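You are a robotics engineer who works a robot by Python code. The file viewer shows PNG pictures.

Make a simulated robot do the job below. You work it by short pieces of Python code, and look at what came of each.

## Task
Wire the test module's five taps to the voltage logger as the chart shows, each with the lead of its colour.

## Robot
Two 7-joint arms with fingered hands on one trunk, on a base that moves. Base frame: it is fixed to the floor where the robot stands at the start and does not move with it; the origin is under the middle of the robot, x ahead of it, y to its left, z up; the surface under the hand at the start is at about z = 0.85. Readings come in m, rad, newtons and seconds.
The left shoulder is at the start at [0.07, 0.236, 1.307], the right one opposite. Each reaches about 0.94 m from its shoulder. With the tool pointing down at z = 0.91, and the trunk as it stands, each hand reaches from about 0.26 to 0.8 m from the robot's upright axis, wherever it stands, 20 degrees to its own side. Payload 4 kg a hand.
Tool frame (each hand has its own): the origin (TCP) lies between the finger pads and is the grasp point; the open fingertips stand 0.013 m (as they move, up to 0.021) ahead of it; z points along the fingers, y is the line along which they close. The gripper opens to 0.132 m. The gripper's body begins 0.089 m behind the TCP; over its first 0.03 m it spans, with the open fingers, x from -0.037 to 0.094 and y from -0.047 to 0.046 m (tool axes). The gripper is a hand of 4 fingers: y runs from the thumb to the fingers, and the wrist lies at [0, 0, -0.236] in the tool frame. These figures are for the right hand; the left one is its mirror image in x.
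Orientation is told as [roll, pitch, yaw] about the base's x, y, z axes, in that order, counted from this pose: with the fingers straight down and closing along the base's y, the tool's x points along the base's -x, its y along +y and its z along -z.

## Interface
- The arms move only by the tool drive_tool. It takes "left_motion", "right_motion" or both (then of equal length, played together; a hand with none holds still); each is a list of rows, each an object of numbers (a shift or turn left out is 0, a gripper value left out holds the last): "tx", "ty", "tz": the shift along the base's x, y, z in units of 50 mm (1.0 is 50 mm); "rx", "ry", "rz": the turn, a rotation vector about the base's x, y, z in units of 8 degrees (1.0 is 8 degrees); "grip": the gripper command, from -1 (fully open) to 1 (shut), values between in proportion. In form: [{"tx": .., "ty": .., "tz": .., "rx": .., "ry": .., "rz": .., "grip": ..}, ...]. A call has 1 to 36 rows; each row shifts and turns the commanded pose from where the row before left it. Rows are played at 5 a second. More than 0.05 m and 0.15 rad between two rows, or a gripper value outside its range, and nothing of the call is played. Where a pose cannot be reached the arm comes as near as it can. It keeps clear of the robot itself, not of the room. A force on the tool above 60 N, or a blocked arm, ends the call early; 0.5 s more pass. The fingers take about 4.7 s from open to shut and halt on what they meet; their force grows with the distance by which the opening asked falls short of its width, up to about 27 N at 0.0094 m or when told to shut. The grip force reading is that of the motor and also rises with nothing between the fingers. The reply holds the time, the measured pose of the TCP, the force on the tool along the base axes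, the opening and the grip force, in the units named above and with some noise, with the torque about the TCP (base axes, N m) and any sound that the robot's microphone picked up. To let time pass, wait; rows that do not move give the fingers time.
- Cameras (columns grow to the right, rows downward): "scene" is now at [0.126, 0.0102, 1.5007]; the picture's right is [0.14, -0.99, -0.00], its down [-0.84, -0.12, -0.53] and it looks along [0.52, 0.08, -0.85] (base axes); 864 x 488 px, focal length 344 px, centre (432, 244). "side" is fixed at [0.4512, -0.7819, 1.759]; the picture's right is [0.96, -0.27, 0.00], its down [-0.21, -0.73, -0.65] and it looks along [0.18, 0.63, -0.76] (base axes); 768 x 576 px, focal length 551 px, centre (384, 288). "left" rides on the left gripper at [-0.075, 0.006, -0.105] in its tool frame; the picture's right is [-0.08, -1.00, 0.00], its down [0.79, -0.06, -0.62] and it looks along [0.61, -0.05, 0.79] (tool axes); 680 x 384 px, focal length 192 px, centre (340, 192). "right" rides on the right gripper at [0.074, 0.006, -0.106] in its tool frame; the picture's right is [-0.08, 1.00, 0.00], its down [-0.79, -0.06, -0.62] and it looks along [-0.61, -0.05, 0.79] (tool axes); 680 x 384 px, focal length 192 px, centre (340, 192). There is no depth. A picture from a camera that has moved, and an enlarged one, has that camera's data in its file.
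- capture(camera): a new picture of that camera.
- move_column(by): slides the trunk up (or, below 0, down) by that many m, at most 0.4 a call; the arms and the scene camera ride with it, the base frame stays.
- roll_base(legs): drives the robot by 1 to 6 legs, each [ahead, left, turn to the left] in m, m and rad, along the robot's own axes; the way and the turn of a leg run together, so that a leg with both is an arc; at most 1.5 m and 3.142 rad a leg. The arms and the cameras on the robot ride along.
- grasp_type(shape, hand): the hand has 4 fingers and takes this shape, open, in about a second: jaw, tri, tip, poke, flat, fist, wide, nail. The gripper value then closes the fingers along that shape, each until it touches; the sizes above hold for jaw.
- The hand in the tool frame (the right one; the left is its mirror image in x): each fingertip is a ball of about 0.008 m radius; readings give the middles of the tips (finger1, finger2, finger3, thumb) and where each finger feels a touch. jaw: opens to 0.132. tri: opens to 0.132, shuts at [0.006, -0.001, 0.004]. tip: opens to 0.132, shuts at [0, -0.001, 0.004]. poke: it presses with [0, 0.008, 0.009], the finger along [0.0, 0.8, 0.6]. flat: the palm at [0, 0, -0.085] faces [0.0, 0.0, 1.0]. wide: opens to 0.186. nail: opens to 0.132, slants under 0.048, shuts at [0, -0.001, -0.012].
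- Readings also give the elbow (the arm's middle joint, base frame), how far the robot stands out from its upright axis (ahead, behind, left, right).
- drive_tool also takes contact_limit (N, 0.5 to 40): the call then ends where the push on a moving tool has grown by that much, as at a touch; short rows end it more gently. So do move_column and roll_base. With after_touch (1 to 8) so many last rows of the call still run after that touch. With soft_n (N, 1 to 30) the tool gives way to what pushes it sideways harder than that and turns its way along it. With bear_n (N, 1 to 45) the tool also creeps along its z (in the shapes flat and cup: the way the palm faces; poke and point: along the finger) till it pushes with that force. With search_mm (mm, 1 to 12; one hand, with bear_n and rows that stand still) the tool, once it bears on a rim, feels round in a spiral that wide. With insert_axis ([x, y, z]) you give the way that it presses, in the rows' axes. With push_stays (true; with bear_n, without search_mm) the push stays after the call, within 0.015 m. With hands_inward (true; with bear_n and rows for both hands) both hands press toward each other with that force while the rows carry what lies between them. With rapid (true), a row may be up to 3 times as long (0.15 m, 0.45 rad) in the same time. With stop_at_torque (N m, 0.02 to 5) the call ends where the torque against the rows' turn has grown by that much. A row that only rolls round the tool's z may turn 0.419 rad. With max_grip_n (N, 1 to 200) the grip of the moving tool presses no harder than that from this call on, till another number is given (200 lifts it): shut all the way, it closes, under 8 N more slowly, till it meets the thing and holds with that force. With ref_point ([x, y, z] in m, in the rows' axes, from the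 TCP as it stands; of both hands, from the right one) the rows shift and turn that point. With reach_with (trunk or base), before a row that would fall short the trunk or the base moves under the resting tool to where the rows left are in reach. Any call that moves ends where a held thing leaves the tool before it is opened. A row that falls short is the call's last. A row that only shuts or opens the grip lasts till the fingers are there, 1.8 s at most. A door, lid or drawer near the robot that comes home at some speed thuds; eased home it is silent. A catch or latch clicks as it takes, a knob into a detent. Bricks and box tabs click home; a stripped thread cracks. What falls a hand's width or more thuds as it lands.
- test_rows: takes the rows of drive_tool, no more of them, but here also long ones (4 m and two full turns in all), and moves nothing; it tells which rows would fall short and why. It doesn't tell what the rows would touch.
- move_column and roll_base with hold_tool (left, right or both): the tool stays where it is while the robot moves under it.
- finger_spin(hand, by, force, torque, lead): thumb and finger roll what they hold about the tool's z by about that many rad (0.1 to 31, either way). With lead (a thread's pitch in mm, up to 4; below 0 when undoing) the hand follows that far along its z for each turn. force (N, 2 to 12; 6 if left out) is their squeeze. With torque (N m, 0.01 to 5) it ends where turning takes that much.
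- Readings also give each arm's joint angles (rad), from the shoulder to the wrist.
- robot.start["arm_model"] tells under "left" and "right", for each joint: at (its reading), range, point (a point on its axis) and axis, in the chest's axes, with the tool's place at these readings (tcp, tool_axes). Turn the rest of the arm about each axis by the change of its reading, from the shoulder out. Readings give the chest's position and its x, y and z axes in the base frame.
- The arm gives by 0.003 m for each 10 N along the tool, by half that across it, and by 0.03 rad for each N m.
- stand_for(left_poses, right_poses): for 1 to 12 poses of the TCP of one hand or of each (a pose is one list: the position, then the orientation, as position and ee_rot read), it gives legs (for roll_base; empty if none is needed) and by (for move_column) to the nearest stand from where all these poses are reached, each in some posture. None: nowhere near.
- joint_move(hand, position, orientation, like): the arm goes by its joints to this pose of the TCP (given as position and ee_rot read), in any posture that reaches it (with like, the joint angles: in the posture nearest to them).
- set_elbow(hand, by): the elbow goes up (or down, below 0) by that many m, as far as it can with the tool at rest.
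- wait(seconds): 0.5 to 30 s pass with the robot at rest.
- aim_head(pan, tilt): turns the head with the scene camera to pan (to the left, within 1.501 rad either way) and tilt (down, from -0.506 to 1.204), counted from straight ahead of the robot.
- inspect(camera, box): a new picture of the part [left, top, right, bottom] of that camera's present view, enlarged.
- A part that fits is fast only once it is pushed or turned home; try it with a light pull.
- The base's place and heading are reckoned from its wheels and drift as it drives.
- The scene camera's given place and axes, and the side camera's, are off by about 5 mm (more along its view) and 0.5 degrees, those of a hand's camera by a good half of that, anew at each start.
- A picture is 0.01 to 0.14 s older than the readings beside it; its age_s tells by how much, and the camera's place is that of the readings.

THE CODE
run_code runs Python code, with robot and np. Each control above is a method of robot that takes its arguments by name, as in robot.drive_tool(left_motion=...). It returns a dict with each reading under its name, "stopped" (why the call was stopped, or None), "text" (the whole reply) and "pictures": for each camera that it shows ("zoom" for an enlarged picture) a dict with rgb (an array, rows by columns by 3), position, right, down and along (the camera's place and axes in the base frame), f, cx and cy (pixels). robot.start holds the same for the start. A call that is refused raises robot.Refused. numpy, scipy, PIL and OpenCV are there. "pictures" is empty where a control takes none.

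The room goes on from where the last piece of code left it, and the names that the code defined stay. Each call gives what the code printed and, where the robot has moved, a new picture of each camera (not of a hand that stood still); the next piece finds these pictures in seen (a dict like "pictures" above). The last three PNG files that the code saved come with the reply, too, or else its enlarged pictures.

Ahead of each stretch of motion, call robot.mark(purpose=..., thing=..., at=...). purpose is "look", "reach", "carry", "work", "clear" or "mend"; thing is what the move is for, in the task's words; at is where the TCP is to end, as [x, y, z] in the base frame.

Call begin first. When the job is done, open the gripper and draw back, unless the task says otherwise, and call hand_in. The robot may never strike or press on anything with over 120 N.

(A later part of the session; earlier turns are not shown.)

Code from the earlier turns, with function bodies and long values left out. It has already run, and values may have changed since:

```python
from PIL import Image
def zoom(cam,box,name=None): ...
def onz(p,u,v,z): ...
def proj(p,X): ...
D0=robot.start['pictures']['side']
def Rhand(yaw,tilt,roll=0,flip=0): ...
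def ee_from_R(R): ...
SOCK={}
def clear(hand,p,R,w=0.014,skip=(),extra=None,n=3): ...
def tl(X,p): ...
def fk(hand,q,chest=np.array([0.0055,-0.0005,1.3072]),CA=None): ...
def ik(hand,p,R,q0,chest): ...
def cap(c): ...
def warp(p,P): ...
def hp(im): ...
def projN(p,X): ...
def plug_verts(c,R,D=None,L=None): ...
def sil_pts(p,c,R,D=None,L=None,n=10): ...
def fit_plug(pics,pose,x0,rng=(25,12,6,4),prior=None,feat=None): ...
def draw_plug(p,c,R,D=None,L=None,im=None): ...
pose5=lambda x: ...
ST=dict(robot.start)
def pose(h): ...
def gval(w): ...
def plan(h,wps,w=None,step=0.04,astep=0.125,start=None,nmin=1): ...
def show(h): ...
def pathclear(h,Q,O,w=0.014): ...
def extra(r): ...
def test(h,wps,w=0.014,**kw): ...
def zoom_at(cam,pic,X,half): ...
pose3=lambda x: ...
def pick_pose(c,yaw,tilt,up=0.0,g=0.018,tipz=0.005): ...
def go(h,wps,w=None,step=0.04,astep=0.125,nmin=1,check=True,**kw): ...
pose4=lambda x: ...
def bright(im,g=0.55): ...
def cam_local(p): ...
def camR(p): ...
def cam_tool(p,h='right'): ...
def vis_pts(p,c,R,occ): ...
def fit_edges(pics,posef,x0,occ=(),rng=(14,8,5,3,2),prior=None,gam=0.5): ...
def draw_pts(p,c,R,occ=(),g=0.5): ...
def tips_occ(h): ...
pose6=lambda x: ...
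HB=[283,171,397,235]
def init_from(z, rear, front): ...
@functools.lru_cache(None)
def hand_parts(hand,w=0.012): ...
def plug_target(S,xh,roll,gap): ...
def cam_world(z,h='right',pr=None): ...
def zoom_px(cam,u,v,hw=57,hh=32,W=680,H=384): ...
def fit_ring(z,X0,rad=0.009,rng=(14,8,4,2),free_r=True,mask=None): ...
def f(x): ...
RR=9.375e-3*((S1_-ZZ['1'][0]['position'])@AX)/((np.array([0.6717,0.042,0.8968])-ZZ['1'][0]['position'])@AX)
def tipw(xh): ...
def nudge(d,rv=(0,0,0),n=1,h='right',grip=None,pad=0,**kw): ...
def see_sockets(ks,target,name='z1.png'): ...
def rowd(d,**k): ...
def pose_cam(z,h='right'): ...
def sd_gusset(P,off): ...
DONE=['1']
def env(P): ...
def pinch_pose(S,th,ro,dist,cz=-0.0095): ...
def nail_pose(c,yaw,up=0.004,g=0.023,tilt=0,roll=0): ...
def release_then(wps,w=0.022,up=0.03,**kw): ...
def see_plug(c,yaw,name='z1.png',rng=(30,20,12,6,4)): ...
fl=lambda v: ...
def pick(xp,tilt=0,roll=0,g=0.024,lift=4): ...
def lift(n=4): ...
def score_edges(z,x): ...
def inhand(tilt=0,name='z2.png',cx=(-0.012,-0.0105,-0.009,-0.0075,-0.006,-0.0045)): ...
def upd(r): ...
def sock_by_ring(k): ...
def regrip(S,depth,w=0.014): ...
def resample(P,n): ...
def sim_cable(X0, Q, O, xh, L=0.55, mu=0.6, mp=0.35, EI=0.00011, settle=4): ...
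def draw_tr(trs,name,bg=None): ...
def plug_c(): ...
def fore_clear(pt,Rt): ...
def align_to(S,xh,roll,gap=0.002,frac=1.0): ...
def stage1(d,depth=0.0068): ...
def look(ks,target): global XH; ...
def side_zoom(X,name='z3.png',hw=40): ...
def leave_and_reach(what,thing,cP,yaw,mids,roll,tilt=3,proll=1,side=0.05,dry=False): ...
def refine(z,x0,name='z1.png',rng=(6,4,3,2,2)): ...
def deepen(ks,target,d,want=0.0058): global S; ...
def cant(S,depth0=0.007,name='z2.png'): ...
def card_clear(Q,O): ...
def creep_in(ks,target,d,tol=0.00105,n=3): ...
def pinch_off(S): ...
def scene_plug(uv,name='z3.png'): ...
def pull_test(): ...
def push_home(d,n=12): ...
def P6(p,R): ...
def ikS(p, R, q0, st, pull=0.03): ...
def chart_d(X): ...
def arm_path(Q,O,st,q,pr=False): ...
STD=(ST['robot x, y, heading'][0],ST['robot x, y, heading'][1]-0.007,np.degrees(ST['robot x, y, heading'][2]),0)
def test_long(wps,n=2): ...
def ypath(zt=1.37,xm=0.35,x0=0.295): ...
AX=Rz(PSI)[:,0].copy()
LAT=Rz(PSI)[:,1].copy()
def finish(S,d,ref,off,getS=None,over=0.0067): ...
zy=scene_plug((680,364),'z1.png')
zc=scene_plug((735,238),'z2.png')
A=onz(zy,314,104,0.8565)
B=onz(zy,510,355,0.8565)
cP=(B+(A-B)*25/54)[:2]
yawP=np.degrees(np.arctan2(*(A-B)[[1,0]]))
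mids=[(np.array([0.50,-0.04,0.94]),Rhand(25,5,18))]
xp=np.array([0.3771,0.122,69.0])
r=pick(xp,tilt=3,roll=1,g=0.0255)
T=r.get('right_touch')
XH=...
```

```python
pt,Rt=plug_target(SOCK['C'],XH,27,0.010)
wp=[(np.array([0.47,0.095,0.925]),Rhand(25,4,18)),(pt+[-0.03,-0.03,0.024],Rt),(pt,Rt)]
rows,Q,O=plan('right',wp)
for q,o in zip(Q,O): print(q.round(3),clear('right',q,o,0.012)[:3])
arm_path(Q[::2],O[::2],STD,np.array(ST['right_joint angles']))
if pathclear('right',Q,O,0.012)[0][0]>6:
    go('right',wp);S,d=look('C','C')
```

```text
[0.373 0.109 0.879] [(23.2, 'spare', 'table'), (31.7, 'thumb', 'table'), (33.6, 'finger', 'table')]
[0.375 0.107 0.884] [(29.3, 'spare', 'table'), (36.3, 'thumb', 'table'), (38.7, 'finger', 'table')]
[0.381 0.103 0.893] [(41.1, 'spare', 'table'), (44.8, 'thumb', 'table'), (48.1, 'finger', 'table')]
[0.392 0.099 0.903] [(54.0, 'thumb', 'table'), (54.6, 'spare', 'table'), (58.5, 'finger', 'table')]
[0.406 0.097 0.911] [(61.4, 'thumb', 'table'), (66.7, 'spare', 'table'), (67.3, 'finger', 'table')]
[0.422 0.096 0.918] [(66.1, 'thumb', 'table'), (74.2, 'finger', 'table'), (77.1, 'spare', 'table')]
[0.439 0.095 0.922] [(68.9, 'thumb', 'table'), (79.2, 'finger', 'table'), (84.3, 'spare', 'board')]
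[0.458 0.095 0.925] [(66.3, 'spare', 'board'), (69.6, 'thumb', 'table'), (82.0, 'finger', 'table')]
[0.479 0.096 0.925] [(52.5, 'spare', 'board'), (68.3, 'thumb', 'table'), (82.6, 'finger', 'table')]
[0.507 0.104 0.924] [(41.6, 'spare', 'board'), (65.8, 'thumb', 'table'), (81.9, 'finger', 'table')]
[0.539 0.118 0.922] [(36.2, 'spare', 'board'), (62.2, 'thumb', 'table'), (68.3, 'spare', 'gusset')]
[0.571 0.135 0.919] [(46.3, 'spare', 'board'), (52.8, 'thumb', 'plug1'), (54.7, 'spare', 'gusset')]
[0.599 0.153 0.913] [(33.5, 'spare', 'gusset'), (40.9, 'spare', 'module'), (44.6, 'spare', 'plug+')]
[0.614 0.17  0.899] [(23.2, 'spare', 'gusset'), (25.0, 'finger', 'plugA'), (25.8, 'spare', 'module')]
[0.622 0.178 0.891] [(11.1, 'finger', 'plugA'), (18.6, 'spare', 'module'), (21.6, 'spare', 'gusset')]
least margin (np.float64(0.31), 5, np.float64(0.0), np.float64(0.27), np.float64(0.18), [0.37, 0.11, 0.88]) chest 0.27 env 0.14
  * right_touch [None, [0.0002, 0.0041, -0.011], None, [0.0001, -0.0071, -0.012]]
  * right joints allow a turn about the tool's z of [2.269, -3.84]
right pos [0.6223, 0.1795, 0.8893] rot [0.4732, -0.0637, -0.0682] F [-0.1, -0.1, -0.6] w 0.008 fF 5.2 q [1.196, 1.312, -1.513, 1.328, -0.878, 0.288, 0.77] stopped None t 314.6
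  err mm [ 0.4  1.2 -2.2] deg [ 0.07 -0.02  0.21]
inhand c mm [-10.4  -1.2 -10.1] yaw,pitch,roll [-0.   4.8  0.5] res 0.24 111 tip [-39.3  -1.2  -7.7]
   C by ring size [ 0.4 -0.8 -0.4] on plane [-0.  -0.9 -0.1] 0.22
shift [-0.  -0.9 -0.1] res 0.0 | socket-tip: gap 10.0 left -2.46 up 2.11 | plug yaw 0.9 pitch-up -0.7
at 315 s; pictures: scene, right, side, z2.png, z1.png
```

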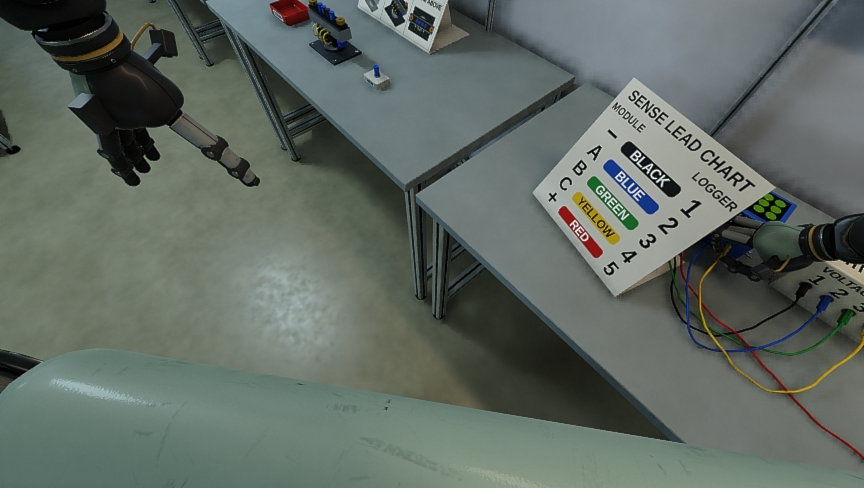

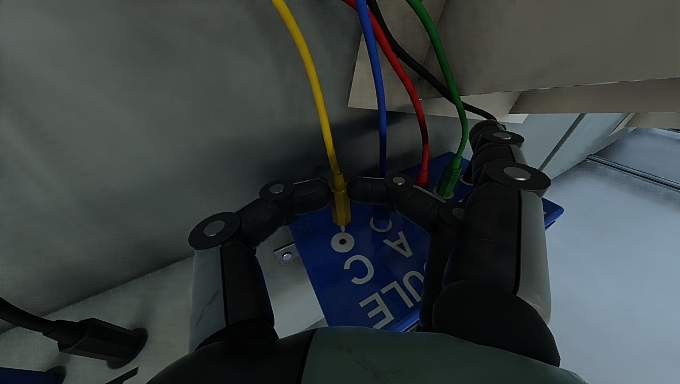

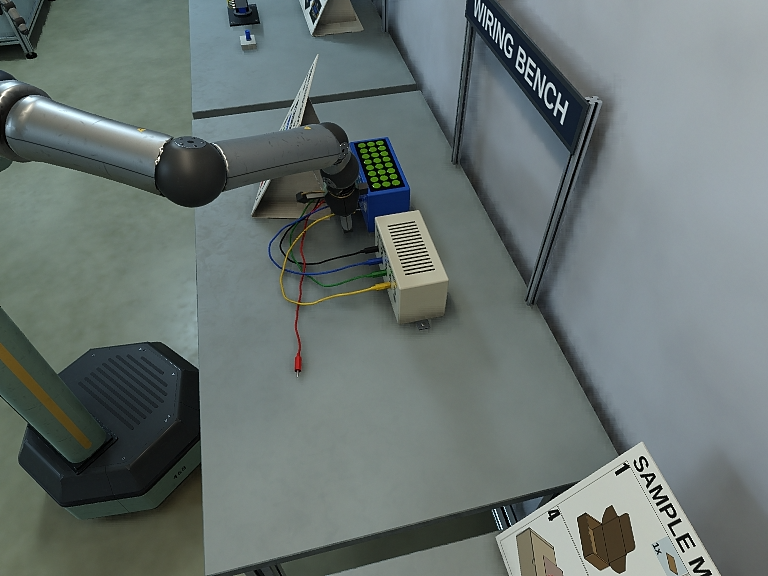

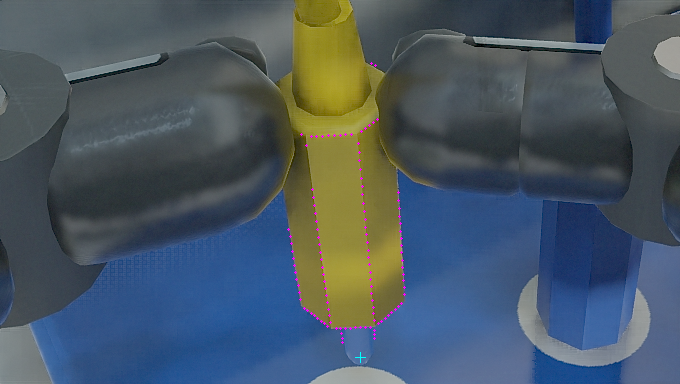

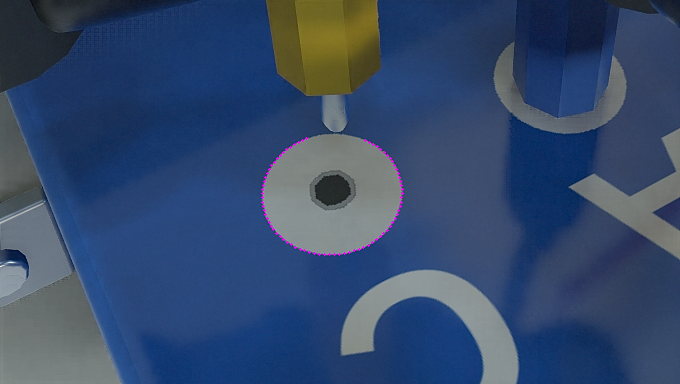

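```python
def own_ring(k,axis_pts,rads,name='z1.png'):
    H=cam_world(cap('right'));z=cam_world(zoom_px('right',*proj(H,SOCK[k])))
    ax=projN(z,axis_pts);rad=rads*z['f']/((np.array(axis_pts)-z['position'])@z['along'])
    mask=lambda U:(np.linalg.norm(U[:,None]-ax[None],axis=2)>rad).all(1)
    X,rr,res,out=fit_ring(z,SOCK[k],RR,rng=(30,16,8,4,2),mask=mask);Image.fromarray(out).save(name)
    o=z['position'];S=o+(X-o)*RR/rr;print('   ring',k,((S-SOCK[k])*1e3).round(1),round(res,2));return S
def look(ks,target):
    global XH
    z=cam_tool(zoom('right',HB));XH=refine(z,XH,'z2.png',rng=(14,10,6,4,2,2))
    if len(ks)>1: return see_sockets(ks,target)
    c,Rp=pose6(XH);p,R=pose('right');ss=np.linspace(-0.015,0.03,46)
    S=own_ring(target,[p+R@(c+Rp[:,0]*s) for s in ss],np.where(ss<=0.015,0.0075,0.003));t,a=tipw(XH);d=S-t
    print('socket-tip: gap %.1f left %.2f up %.2f'%(d@AX*1e3,d@LAT*1e3,d[2]*1e3),'| plug yaw %.1f pitch-up %.1f'%(np.degrees(a@LAT),np.degrees(a[2])));return S,d
def seatedS(k):
    ss=np.linspace(0.002,0.03,20);return own_ring(k,[SOCK[k]-AX*s for s in ss],np.full(20,0.0078),'z3.png')
robot.mark(purpose='work',thing='yellow lead into tap C',at=fl(plug_target(SOCK['C'],XH,27,-0.014)[0]))
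S,d=look('C','C')
ok,d=creep_in('C','C',d);print(ok)
if ok:
    stage1(d,depth=0.0064);S,d=look('C','C');d=deepen('C','C',d)
```

```text
inhand c mm [-10.3  -1.2 -10.2] yaw,pitch,roll [-0.   4.9  0.5] res 0.23 112 tip [-39.2  -1.2  -7.7]
   ring C [ 0.4 -0.8 -0.4] 0.03
socket-tip: gap 10.6 left -2.33 up 1.79 | plug yaw 0.9 pitch-up -0.7
inhand c mm [-10.4  -1.2 -10.1] yaw,pitch,roll [-0.   4.9  0.7] res 0.25 114 tip [-39.3  -1.2  -7.7]
   ring C [-0.5 -1.5 -0.7] 0.24
socket-tip: gap 1.3 left -1.06 up -0.62 | plug yaw 0.9 pitch-up -0.7
inhand c mm [-10.4  -1.2 -10.1] yaw,pitch,roll [-0.   4.8  0.7] res 0.24 114 tip [-39.3  -1.2  -7.7]
   ring C [-0.4 -0.1 -0.2] 0.24
socket-tip: gap 2.1 left -1.00 up -0.36 | plug yaw 0.8 pitch-up -0.7
inhand c mm [-10.4  -1.2 -10.1] yaw,pitch,roll [-0.   4.9  0.7] res 0.24 114 tip [-39.3  -1.2  -7.7]
   ring C [-0.6 -1.1  0.8] 0.22
socket-tip: gap 1.2 left -0.01 up 0.96 | plug yaw 0.8 pitch-up -0.6
True
right pos [0.6373, 0.1763, 0.8922] rot [0.4718, -0.0623, -0.0705] F [-3.9, -0.3, 0.0] w 0.0075 fF 7.6 q [1.215, 1.269, -1.513, 1.225, -0.913, 0.323, 0.721] stopped None t 319.2
  * left_mean force [-0.08, 0.11, 0.03]
  * right_mean force [-3.27, -0.31, -0.2]
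  * right_touch [None, [0.0004, 0.0053, -0.0102], None, [0.0003, -0.0066, -0.0118]]
  * right joints allow a turn about the tool's z of [2.443, -4.014]
[-0.01, -0.01, -0.03]
inhand c mm [-10.4  -1.4  -9.6] yaw,pitch,roll [-0.6  4.5  0.9] res 0.22 104 tip [-39.3  -1.7  -7.3]
   ring C [-1.7 -1.2 -0. ] 0.24
socket-tip: gap -6.8 left -0.03 up -0.12 | plug yaw 0.1 pitch-up -0.7
at 319 s; pictures: scene, right, side, z2.png, z1.png
```

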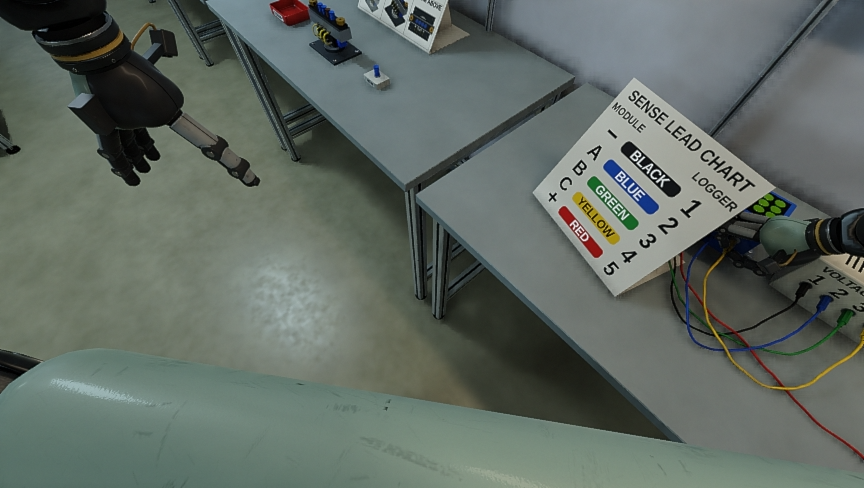

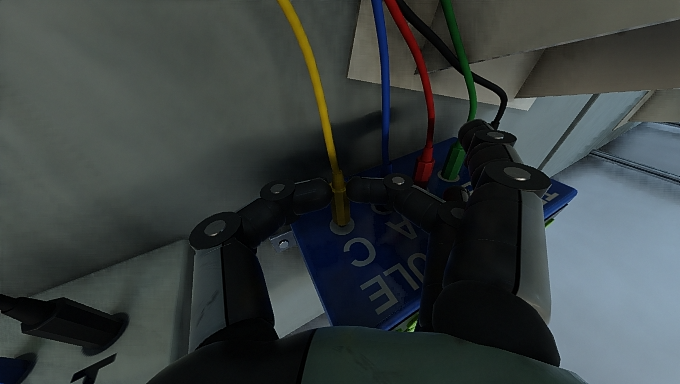

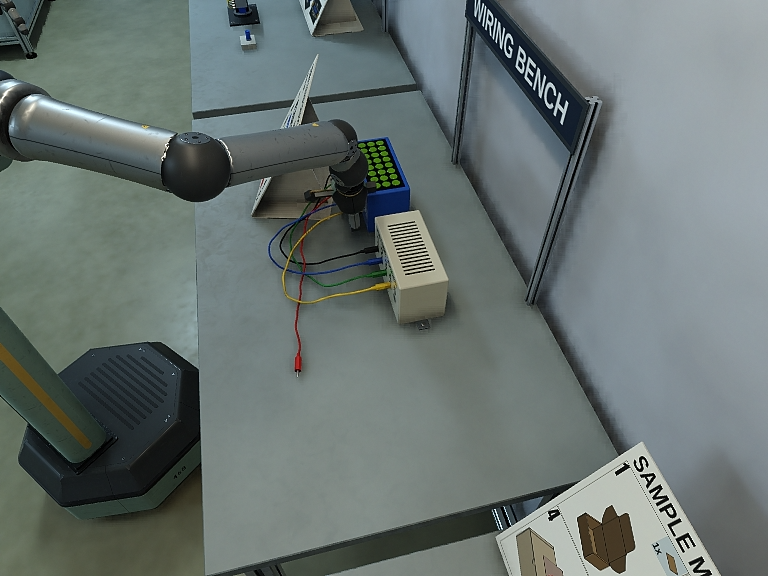

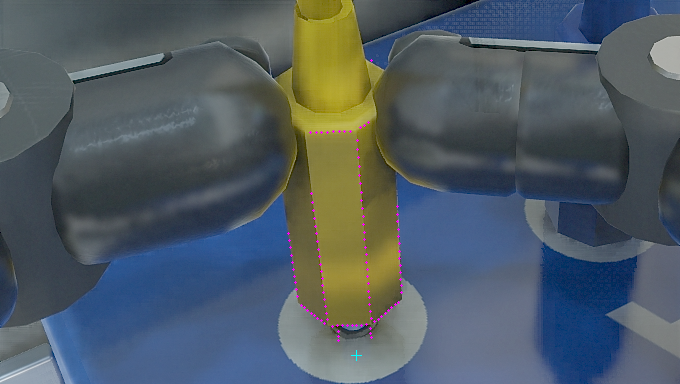

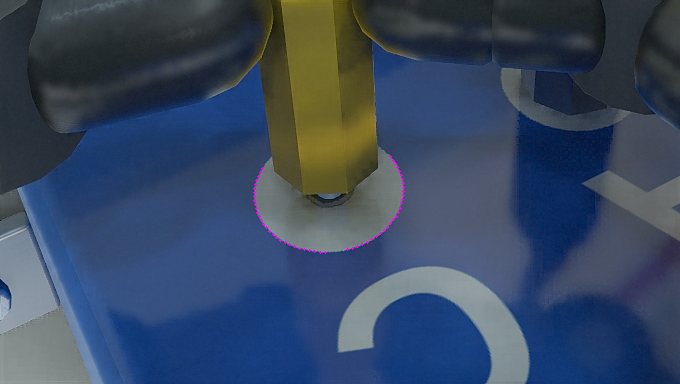

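```python
SOCK['C']=SOCK['C']+[-0.0006,-0.001,0]
def pull_test(k=2150):
    F=max(0,-np.array(ST['right_mean force'] if not ST['stopped'] else ST['right_contact_force'])@AX);dist=(F+3)/k
    n=4 if dist>0.004 else 2
    r=upd(robot.drive_tool(right_motion=[rowd(-AX*dist/n)]*n+[{}]*3));show('right');extra(r);return r
ok=finish(S,d,None,0,getS=lambda:seatedS('C'),over=0.006);print(ok)
```

```text
regrip move [-10.7   1.2  -1.3]
right pos [0.6267, 0.1774, 0.8897] rot [0.4717, -0.0644, -0.069] F [-1.3, 0.2, 1.0] w 0.0012 fF 8.1 q [1.196, 1.3, -1.504, 1.295, -0.892, 0.298, 0.75] stopped None t 322.9
  * left_mean force [0.17, -0.29, 0.08]
  * right_mean force [-0.51, 0.0, -0.03]
  * right_touch [None, [-0.0013, 0.0025, -0.0098], None, [-0.0011, -0.004, -0.0103]]
  * right joints allow a turn about the tool's z of [2.269, -3.84]
[[0.0228, 0.0826, 0.0022], [0.0001, 0.0085, -0.0108], [-0.0225, 0.0831, 0.0018], [-0.0002, -0.01, -0.0132]]
   ring C [-0.1  0.6 -1. ] 0.2
socket-pinch: dist 44.1 left -0.06 up 1.64
    1.262 [ 6.6 -1.4  2.7 27.6 -0.1  0.5]
    1.262 [ 6.6 -1.4  2.6 27.6 -0.1  0.5]
    1.262 [ 6.6 -1.4  2.7 27.6 -0.1  0.6]
rear in tool [-0.8 -0.5 -9.3]
corr [-0.     -0.0011  0.002 ] [-0.     -0.0006  0.0018]
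right pos [0.6363, 0.1761, 0.8934] rot [0.4705, -0.0594, -0.069] F [-16.6, -0.5, 0.0] w 0.0012 fF 7.7 q [1.21, 1.264, -1.506, 1.215, -0.925, 0.326, 0.714] stopped None t 326.2
  * left_mean force [0.34, 0.57, -0.03]
  * right_mean force [-15.71, -0.34, 0.38]
  * right_touch [None, [-0.0009, 0.0038, -0.0101], None, [-0.0039, -0.0057, -0.0091]]
  * right joints allow a turn about the tool's z of [2.443, -4.014]
  * heard snap
[-0.01, -0.13, -0.12]
right pos [0.635, 0.1761, 0.8934] rot [0.4723, -0.0643, -0.0699] F [-1.0, 0.3, 0.9] w 0.0013 fF 8.7 q [1.203, 1.281, -1.499, 1.248, -0.911, 0.312, 0.728] stopped None t 327.7
  * left_mean force [0.15, -0.08, -0.06]
  * right_mean force [-1.43, -0.18, 0.69]
  * right_touch [None, [-0.001, 0.0014, -0.0101], None, [-0.0018, -0.0037, -0.0096]]
  * right joints allow a turn about the tool's z of [2.443, -4.014]
   ring C [-0.3  0.6  0.8] 0.21
    1.169 [13.5 -0.5  1.  27.6 -0.1  0.5]
    1.174 [13.7  0.3 -0.6 27.6  0.   0.2]
    1.174 [13.7  0.3 -0.6 27.6  0.   0.2]
rear in tool [ 0.6 -0.5 -9.7]
True
at 328 s; pictures: scene, right, side, z1.png, z3.png, z2.png
```

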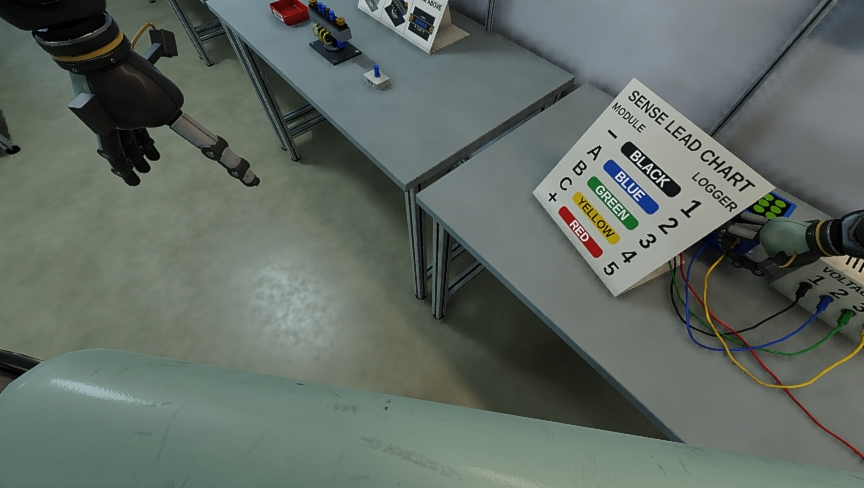

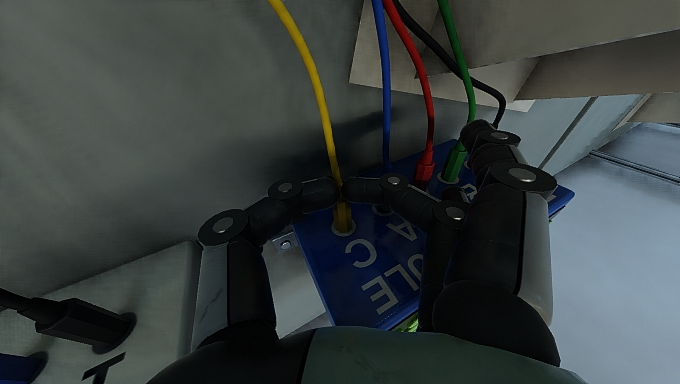

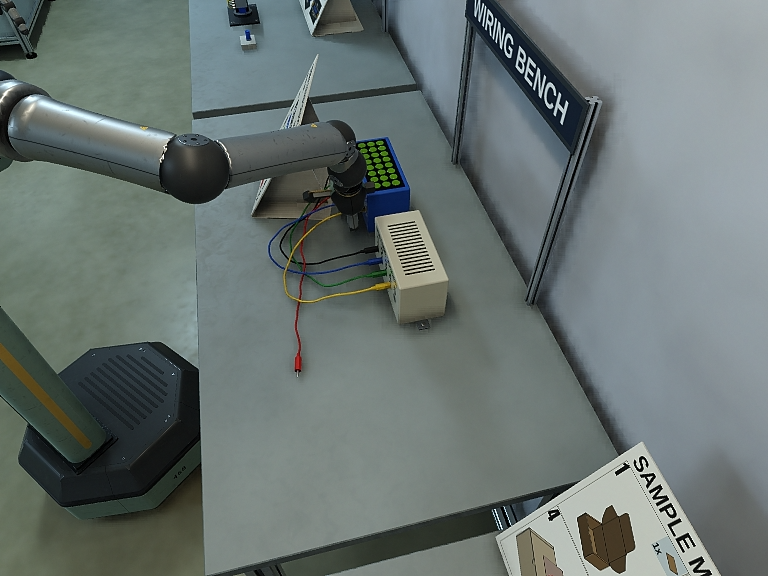

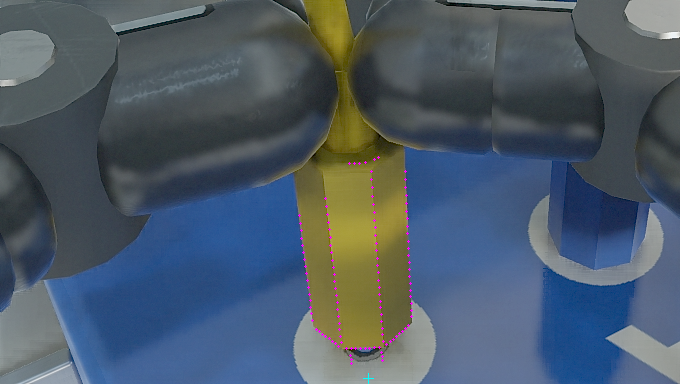

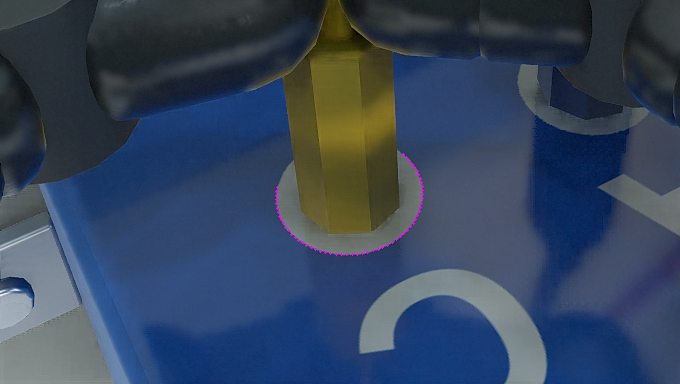

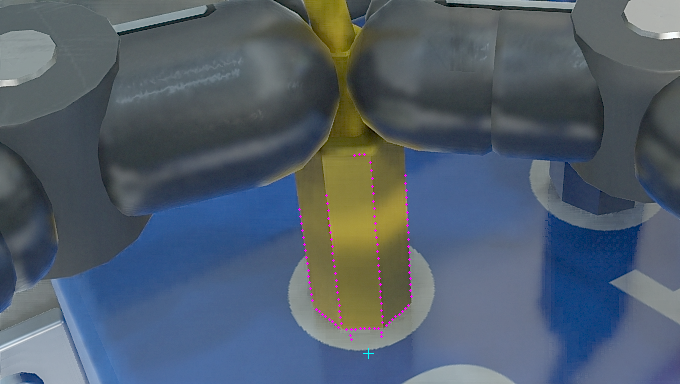

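```python
pull_test(1600);cant(seatedS('C'),0.0135,name='z2.png')
zr_=zoom('side',[258,330,338,390]);Image.fromarray(zr_['rgb']).save('z1.png')
z5=zoom('side',[352,262,432,322]);Image.fromarray(z5['rgb']).save('z3.png')
print(zr_['position'],D0['position'])
```

```text
right pos [0.6343, 0.177, 0.8929] rot [0.4735, -0.0664, -0.0704] F [5.2, -0.6, 0.2] w 0.0012 fF 8.2 q [1.199, 1.288, -1.496, 1.265, -0.908, 0.305, 0.735] stopped None t 328.8
  * left_mean force [-0.15, 0.01, -0.16]
  * right_mean force [4.73, -1.2, -0.07]
  * right_touch [None, [-0.0007, 0.0024, -0.0099], None, [-0.0006, -0.0042, -0.0107]]
  * right joints allow a turn about the tool's z of [2.443, -4.014]
   ring C [-0.   0.9  0.1] 0.21
    1.114 [13.4 -1.   1.  27.3 -0.   0.5]
    1.114 [13.5 -1.   1.  27.2 -0.   0.5]
    1.114 [13.5 -1.   1.  27.3 -0.   0.5]
rear in tool [-0.1 -0.7 -8.7]
[ 0.4512 -0.7819  1.759 ] [ 0.4512 -0.7819  1.759 ]
at 329 s; pictures: scene, side, z2.png, z1.png, z3.png
```

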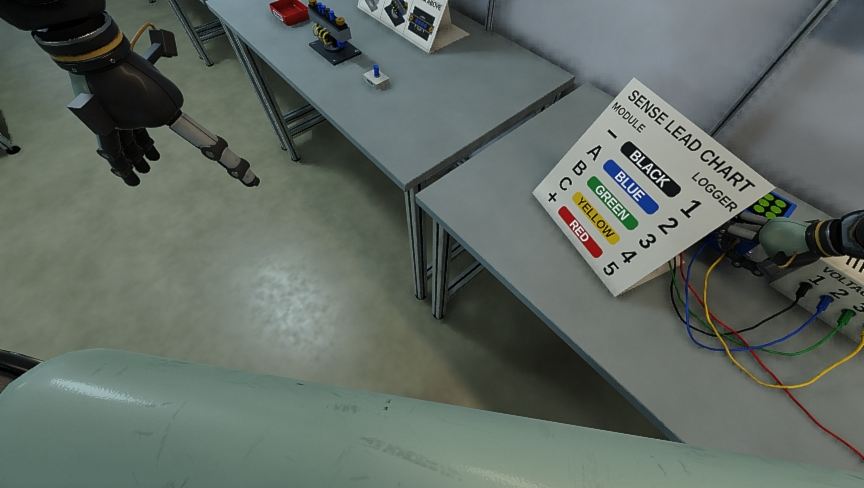

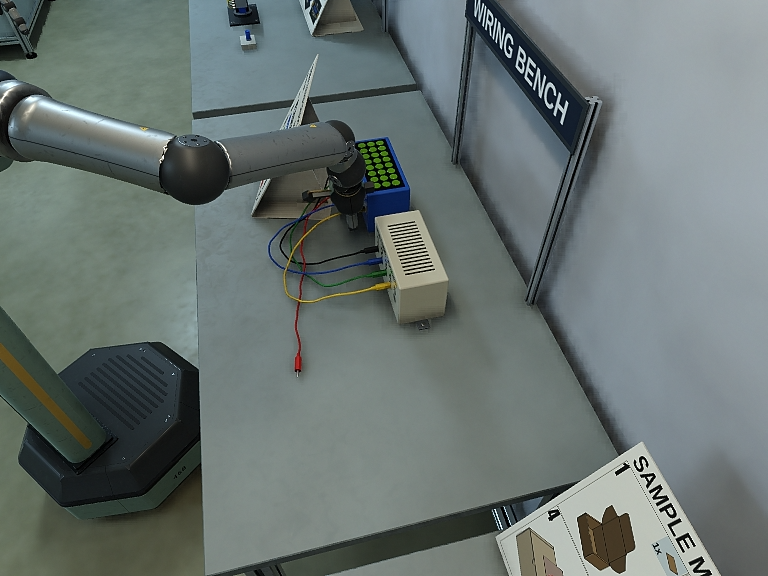

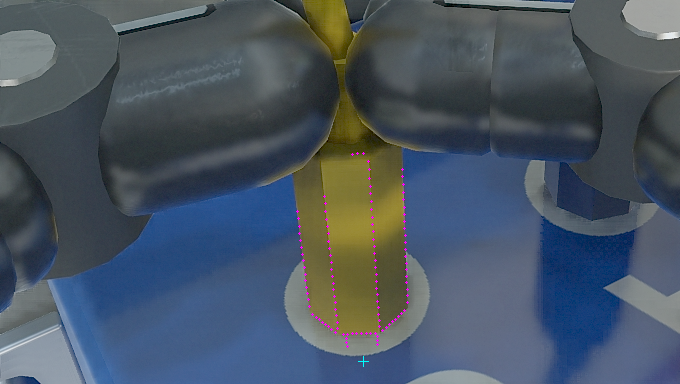

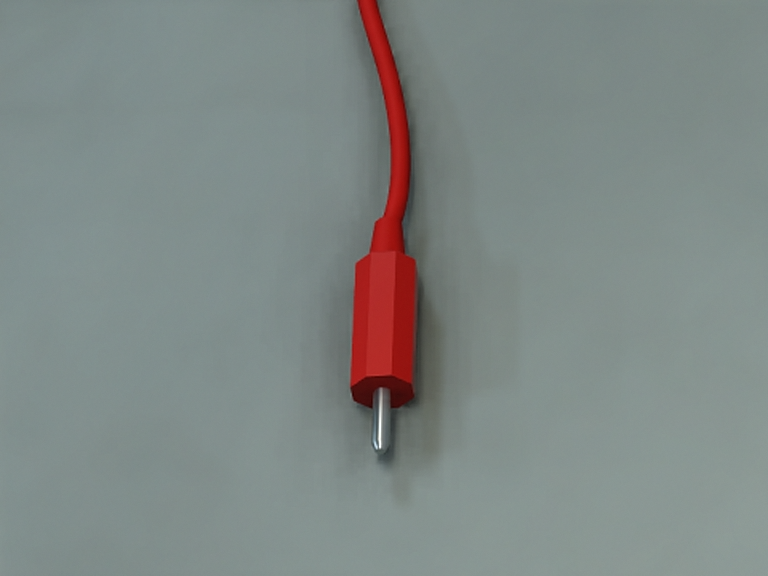

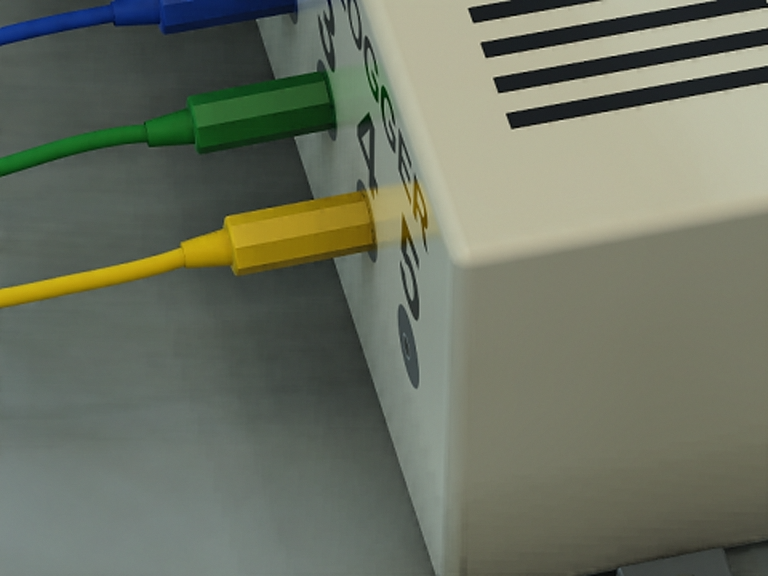

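```python
DONE.append('C')
off=SOCK['5']-onz(z5,408,346,SOCK['5'][2]);print(off)
A=onz(zr_,380,452,0.8565)+off;B=onz(zr_,389,224,0.8565)+off
cP=(B+(A-B)*25/54)[:2];yawP=np.degrees(np.arctan2(*(A-B)[[1,0]]))-0.6;print(cP,yawP,np.linalg.norm(A-B))
mids=[(np.array([0.54,-0.01,0.94]),Rhand(-35,0,18))]
xp=leave_and_reach('yellow lead','red lead',cP,yawP,mids,27,side=0.04)
```

```text
[-0.0093 -0.0075  0.    ]
[ 0.4416 -0.1836] -102.56614310145017 0.054058046744753493
19 [(1.7, 'thumb', 'plugC'), (7.9, 'spare', 'module'), (11.9, 'spare', 'module'), (17.6, 'spare', 'module')] (7.9, 'spare', 'module') [(107.0, 'board'), (114.5, 'board'), (137.5, 'board')]
right pos [0.442, -0.1782, 0.8804] rot [0.0134, -0.055, -1.7913] F [0.9, 1.1, 0.5] w 0.0213 fF 0.1 q [1.178, 1.92, -1.721, 1.66, -1.059, 0.033, 2.197] stopped None t 335.0
  * right joints allow a turn about the tool's z of [0.873, -5.411]
[[0.0227, 0.1006, -0.0114], [0.0003, 0.0184, -0.0112], [-0.0231, 0.1007, -0.0109], [-0.0006, -0.0202, -0.0133]]
plug [   0.4424   -0.1797 -102.4775] 0.49 free z [   0.4424   -0.1798    0.8551 -102.4652] 0.5
at 335 s; pictures: scene, right, side, z1.png
```

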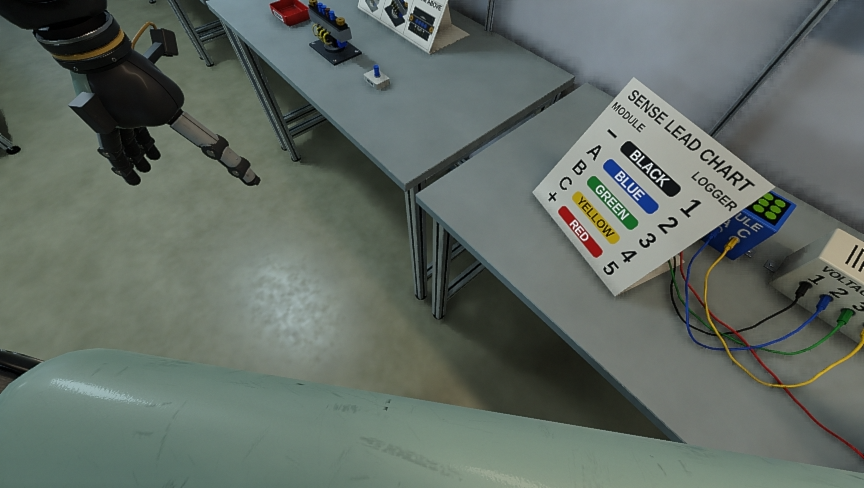

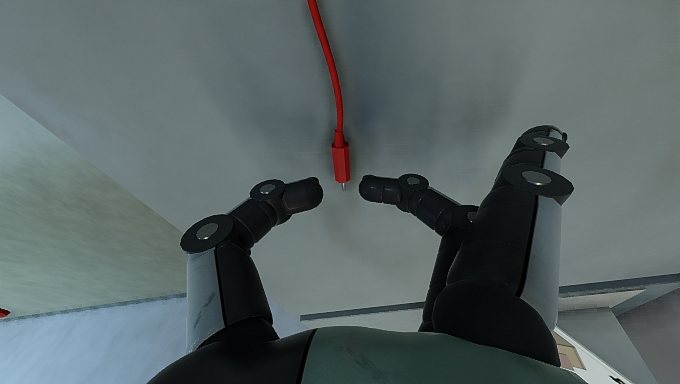

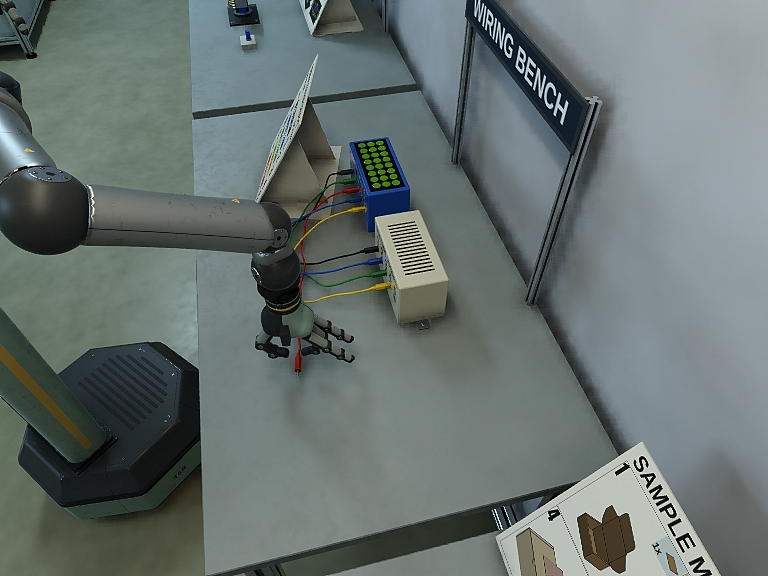

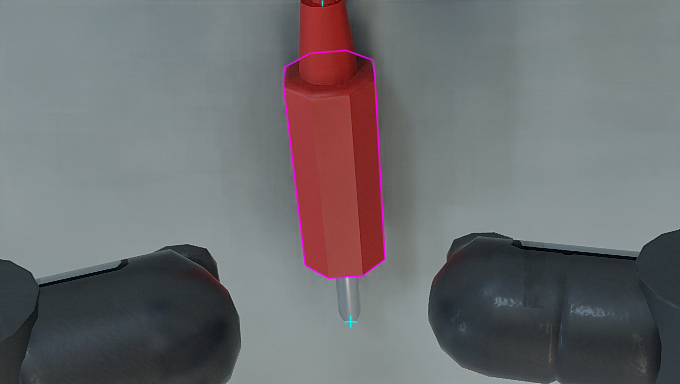

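```python
side_zoom(SOCK['+']+[0.005,-0.01,0],'z3.png')
r=pick(xp,tilt=3,roll=1,g=0.0252)
T=r.get('right_touch')
if 0.006<r['right_gripper_width']<0.013 and T and T[1] and T[3]:
    robot.mark(purpose='carry',thing='red lead',at=fl(plug_target(SOCK['5'],XH,27,0.009)[0]))
    lift();XH=inhand(3)
    for ro in(24,27,31):
        pt,Rt=plug_target(SOCK['5'],XH,ro,0.009);print(ro,clear('right',pt+AX*0.016,Rt,0.012),ikS(pt+AX*0.025,Rt,np.array([1.17,1.45,-1.66,0.855,-0.958,0.719,0.283]),STD)[:4])
```

```text
* right joints allow a turn about the tool's z of [0.873, -5.411]
right pos [0.4461, -0.1705, 0.8503] rot [0.0187, -0.0476, -1.7908] F [0.5, 0.1, -0.2] w 0.0213 fF 0.1 q [1.162, 1.861, -1.798, 1.625, -0.958, 0.033, 2.222] stopped None t 336.4
  err mm [0.2 0.2 1.2] deg [ 0.25 -0.13 -0.07]
right pos [0.4465, -0.1699, 0.8469] rot [0.0151, -0.0475, -1.7897] F [-1.0, 0.0, 1.7] w 0.0215 fF 0.0 q [1.161, 1.854, -1.805, 1.618, -0.949, 0.037, 2.222] stopped None t 337.7
[None, None, None, [0.0012, -0.0191, -0.0032]]
right pos [0.4497, -0.1702, 0.8492] rot [0.0351, -0.0477, -1.7912] F [2.5, -0.1, 5.3] w 0.0083 fF 5.0 q [1.162, 1.862, -1.805, 1.63, -0.937, 0.021, 2.227] stopped None t 339.7
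[[0.0232, 0.095, 0.0008], [-0.0004, 0.0045, -0.0114], [-0.0231, 0.093, 0.0031], [0.0003, -0.0078, -0.0112]] [[0.0229, 0.0953, -0.0062], [-0.0003, 0.0092, -0.011], [-0.0234, 0.0925, -0.0039], [0.0002, -0.0147, -0.0129]]
right pos [0.4461, -0.171, 0.8791] rot [0.0213, -0.0501, -1.7896] F [0.1, -0.4, -0.3] w 0.0083 fF 5.5 q [1.162, 1.908, -1.714, 1.665, -1.04, 0.031, 2.215] stopped None t 341.0
[None, [0.0003, 0.0051, -0.0119], None, [0.0, -0.007, -0.0125]] [[0.0235, 0.0859, 0.0002], [-0.0003, 0.0092, -0.011], [-0.0226, 0.0901, -0.0021], [0.0002, -0.0147, -0.0129]]
[np.float64(1.328), np.float64(1.327), np.float64(1.327), np.float64(1.229), np.float64(0.867), np.float64(0.698)]
inhand c mm [-9.7 -1.4 -9.5] yaw,pitch,roll [-0.   2.7  0.4] res 0.02 90 tip [-38.7  -1.4  -8.1]
24 [(0.3, 'spare', 'logger'), (5.8, 'finger', 'plug4'), (11.5, 'body', 'logger')] (array([ 1.3208,  1.294 , -1.9819,  0.5482, -0.9998,  0.9121,  0.1798]), np.float64(0.0005979579323086309), np.float64(0.46626534319363067), 5)
27 [(0.3, 'spare', 'logger'), (7.3, 'finger', 'plug4'), (11.2, 'body', 'logger')] (array([ 1.301 ,  1.2879, -2.0286,  0.5233, -0.92  ,  1.0184,  0.2287]), np.float64(0.0006544480780444666), np.float64(0.48835363067671833), 4)
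31 [(0.3, 'spare', 'logger'), (9.3, 'finger', 'plug4'), (11.6, 'body', 'logger')] (array([ 1.2487,  1.2837, -2.051 ,  0.4914, -0.7944,  1.1436,  0.3132]), np.float64(0.000718896372253215), np.float64(0.4564928171624042), 4)
at 341 s; pictures: scene, right, side, z3.png, z2.png
```

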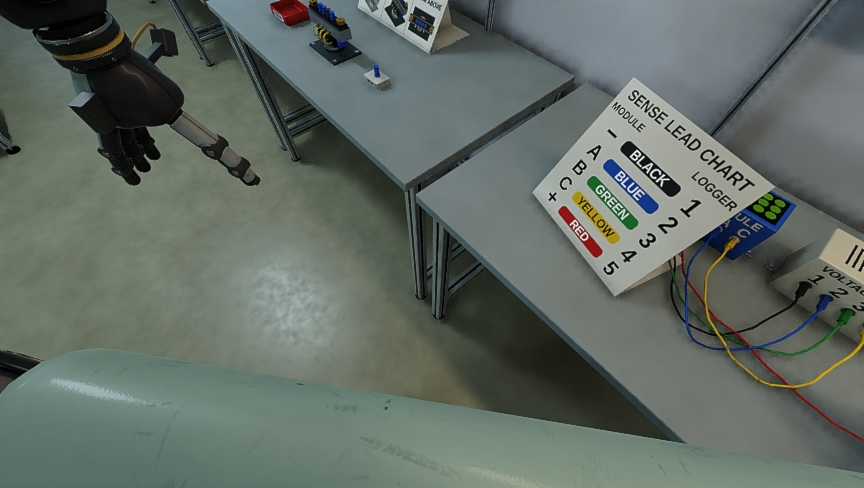

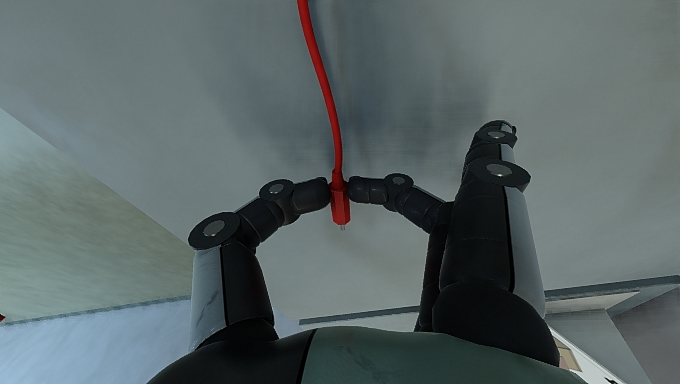

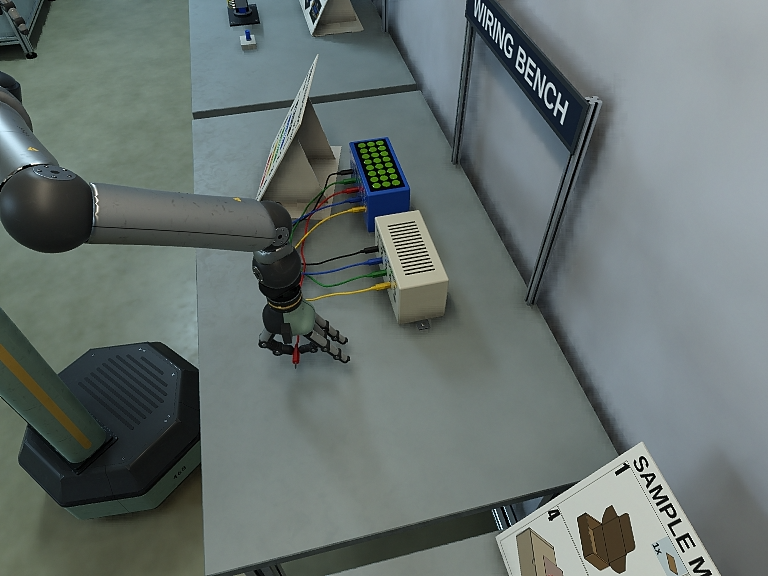

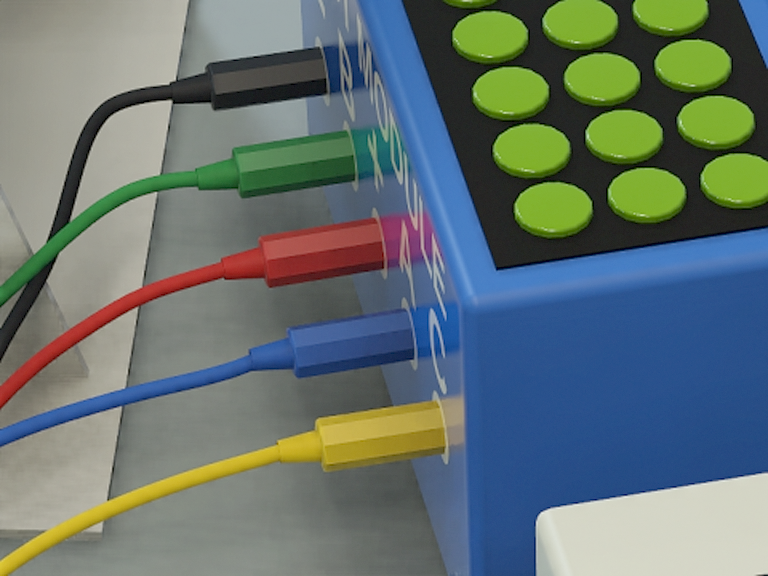

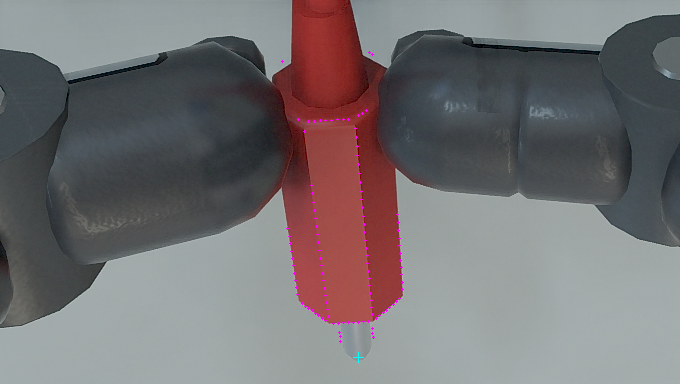

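```python
pt,Rt=plug_target(SOCK['5'],XH+[0,0,0,0,0.8,0],25,0.009)
wp=[(np.array([0.525,-0.145,0.905]),Rhand(-42,3,12)),(pt+[-0.02,-0.014,0.014],Rt),(pt,Rt)]
test('right',wp+[(pt+AX*0.025,Rt)])
rows,Q,O=plan('right',wp)
print([clear('right',q,o,0.012)[0] for q,o in zip(Q,O)][-6:],max(np.linalg.norm(q-(SOCK['+']-AX*0.04)) for q in Q),np.linalg.norm(Q[0]-(SOCK['+']-AX*0.04)))
if pathclear('right',Q,O,0.012)[0][0]>6:
    go('right',wp);S,d=look('5','5')
```

```text
18 ((-8.8, 'spare', 'logger'), 18) every row is in reach
right fingertips at the last pose, as now bent (base frame): [[0.617, -0.024, 0.926], [0.636, -0.099, 0.905], [0.663, -0.024, 0.932], [0.635, -0.122, 0.896]]
[(25.4, 'spare', 'plug4'), (29.6, 'spare', 'plug4'), (31.9, 'spare', 'plug3'), (31.7, 'spare', 'plug3'), (23.6, 'finger', 'plug4'), (9.4, 'finger', 'plug4')] 0.45600076596286204 0.45600076596286204
  * right_touch [None, [-0.0006, 0.0057, -0.0109], None, [0.0, -0.0079, -0.0124]]
  * right joints allow a turn about the tool's z of [3.316, -3.316]
right pos [0.6112, -0.1028, 0.8926] rot [0.4322, -0.0532, -0.0726] F [0.7, -0.1, -0.2] w 0.0083 fF 4.7 q [0.983, 1.449, -1.408, 0.752, -1.121, 0.682, 0.106] stopped None t 345.0
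  err mm [ 1.  -0.4  1. ] deg [-0.27  0.12 -0.11]
inhand c mm [-10.   -1.5  -9.8] yaw,pitch,roll [-0.5  3.9  0.3] res 0.05 109 tip [-38.9  -1.8  -7.8]
   ring 5 [-0.8  0.2  1.1] 0.23
socket-tip: gap 7.0 left 0.93 up 0.19 | plug yaw -0.4 pitch-up -0.7
at 345 s; pictures: scene, right, side, z2.png, z1.png
```

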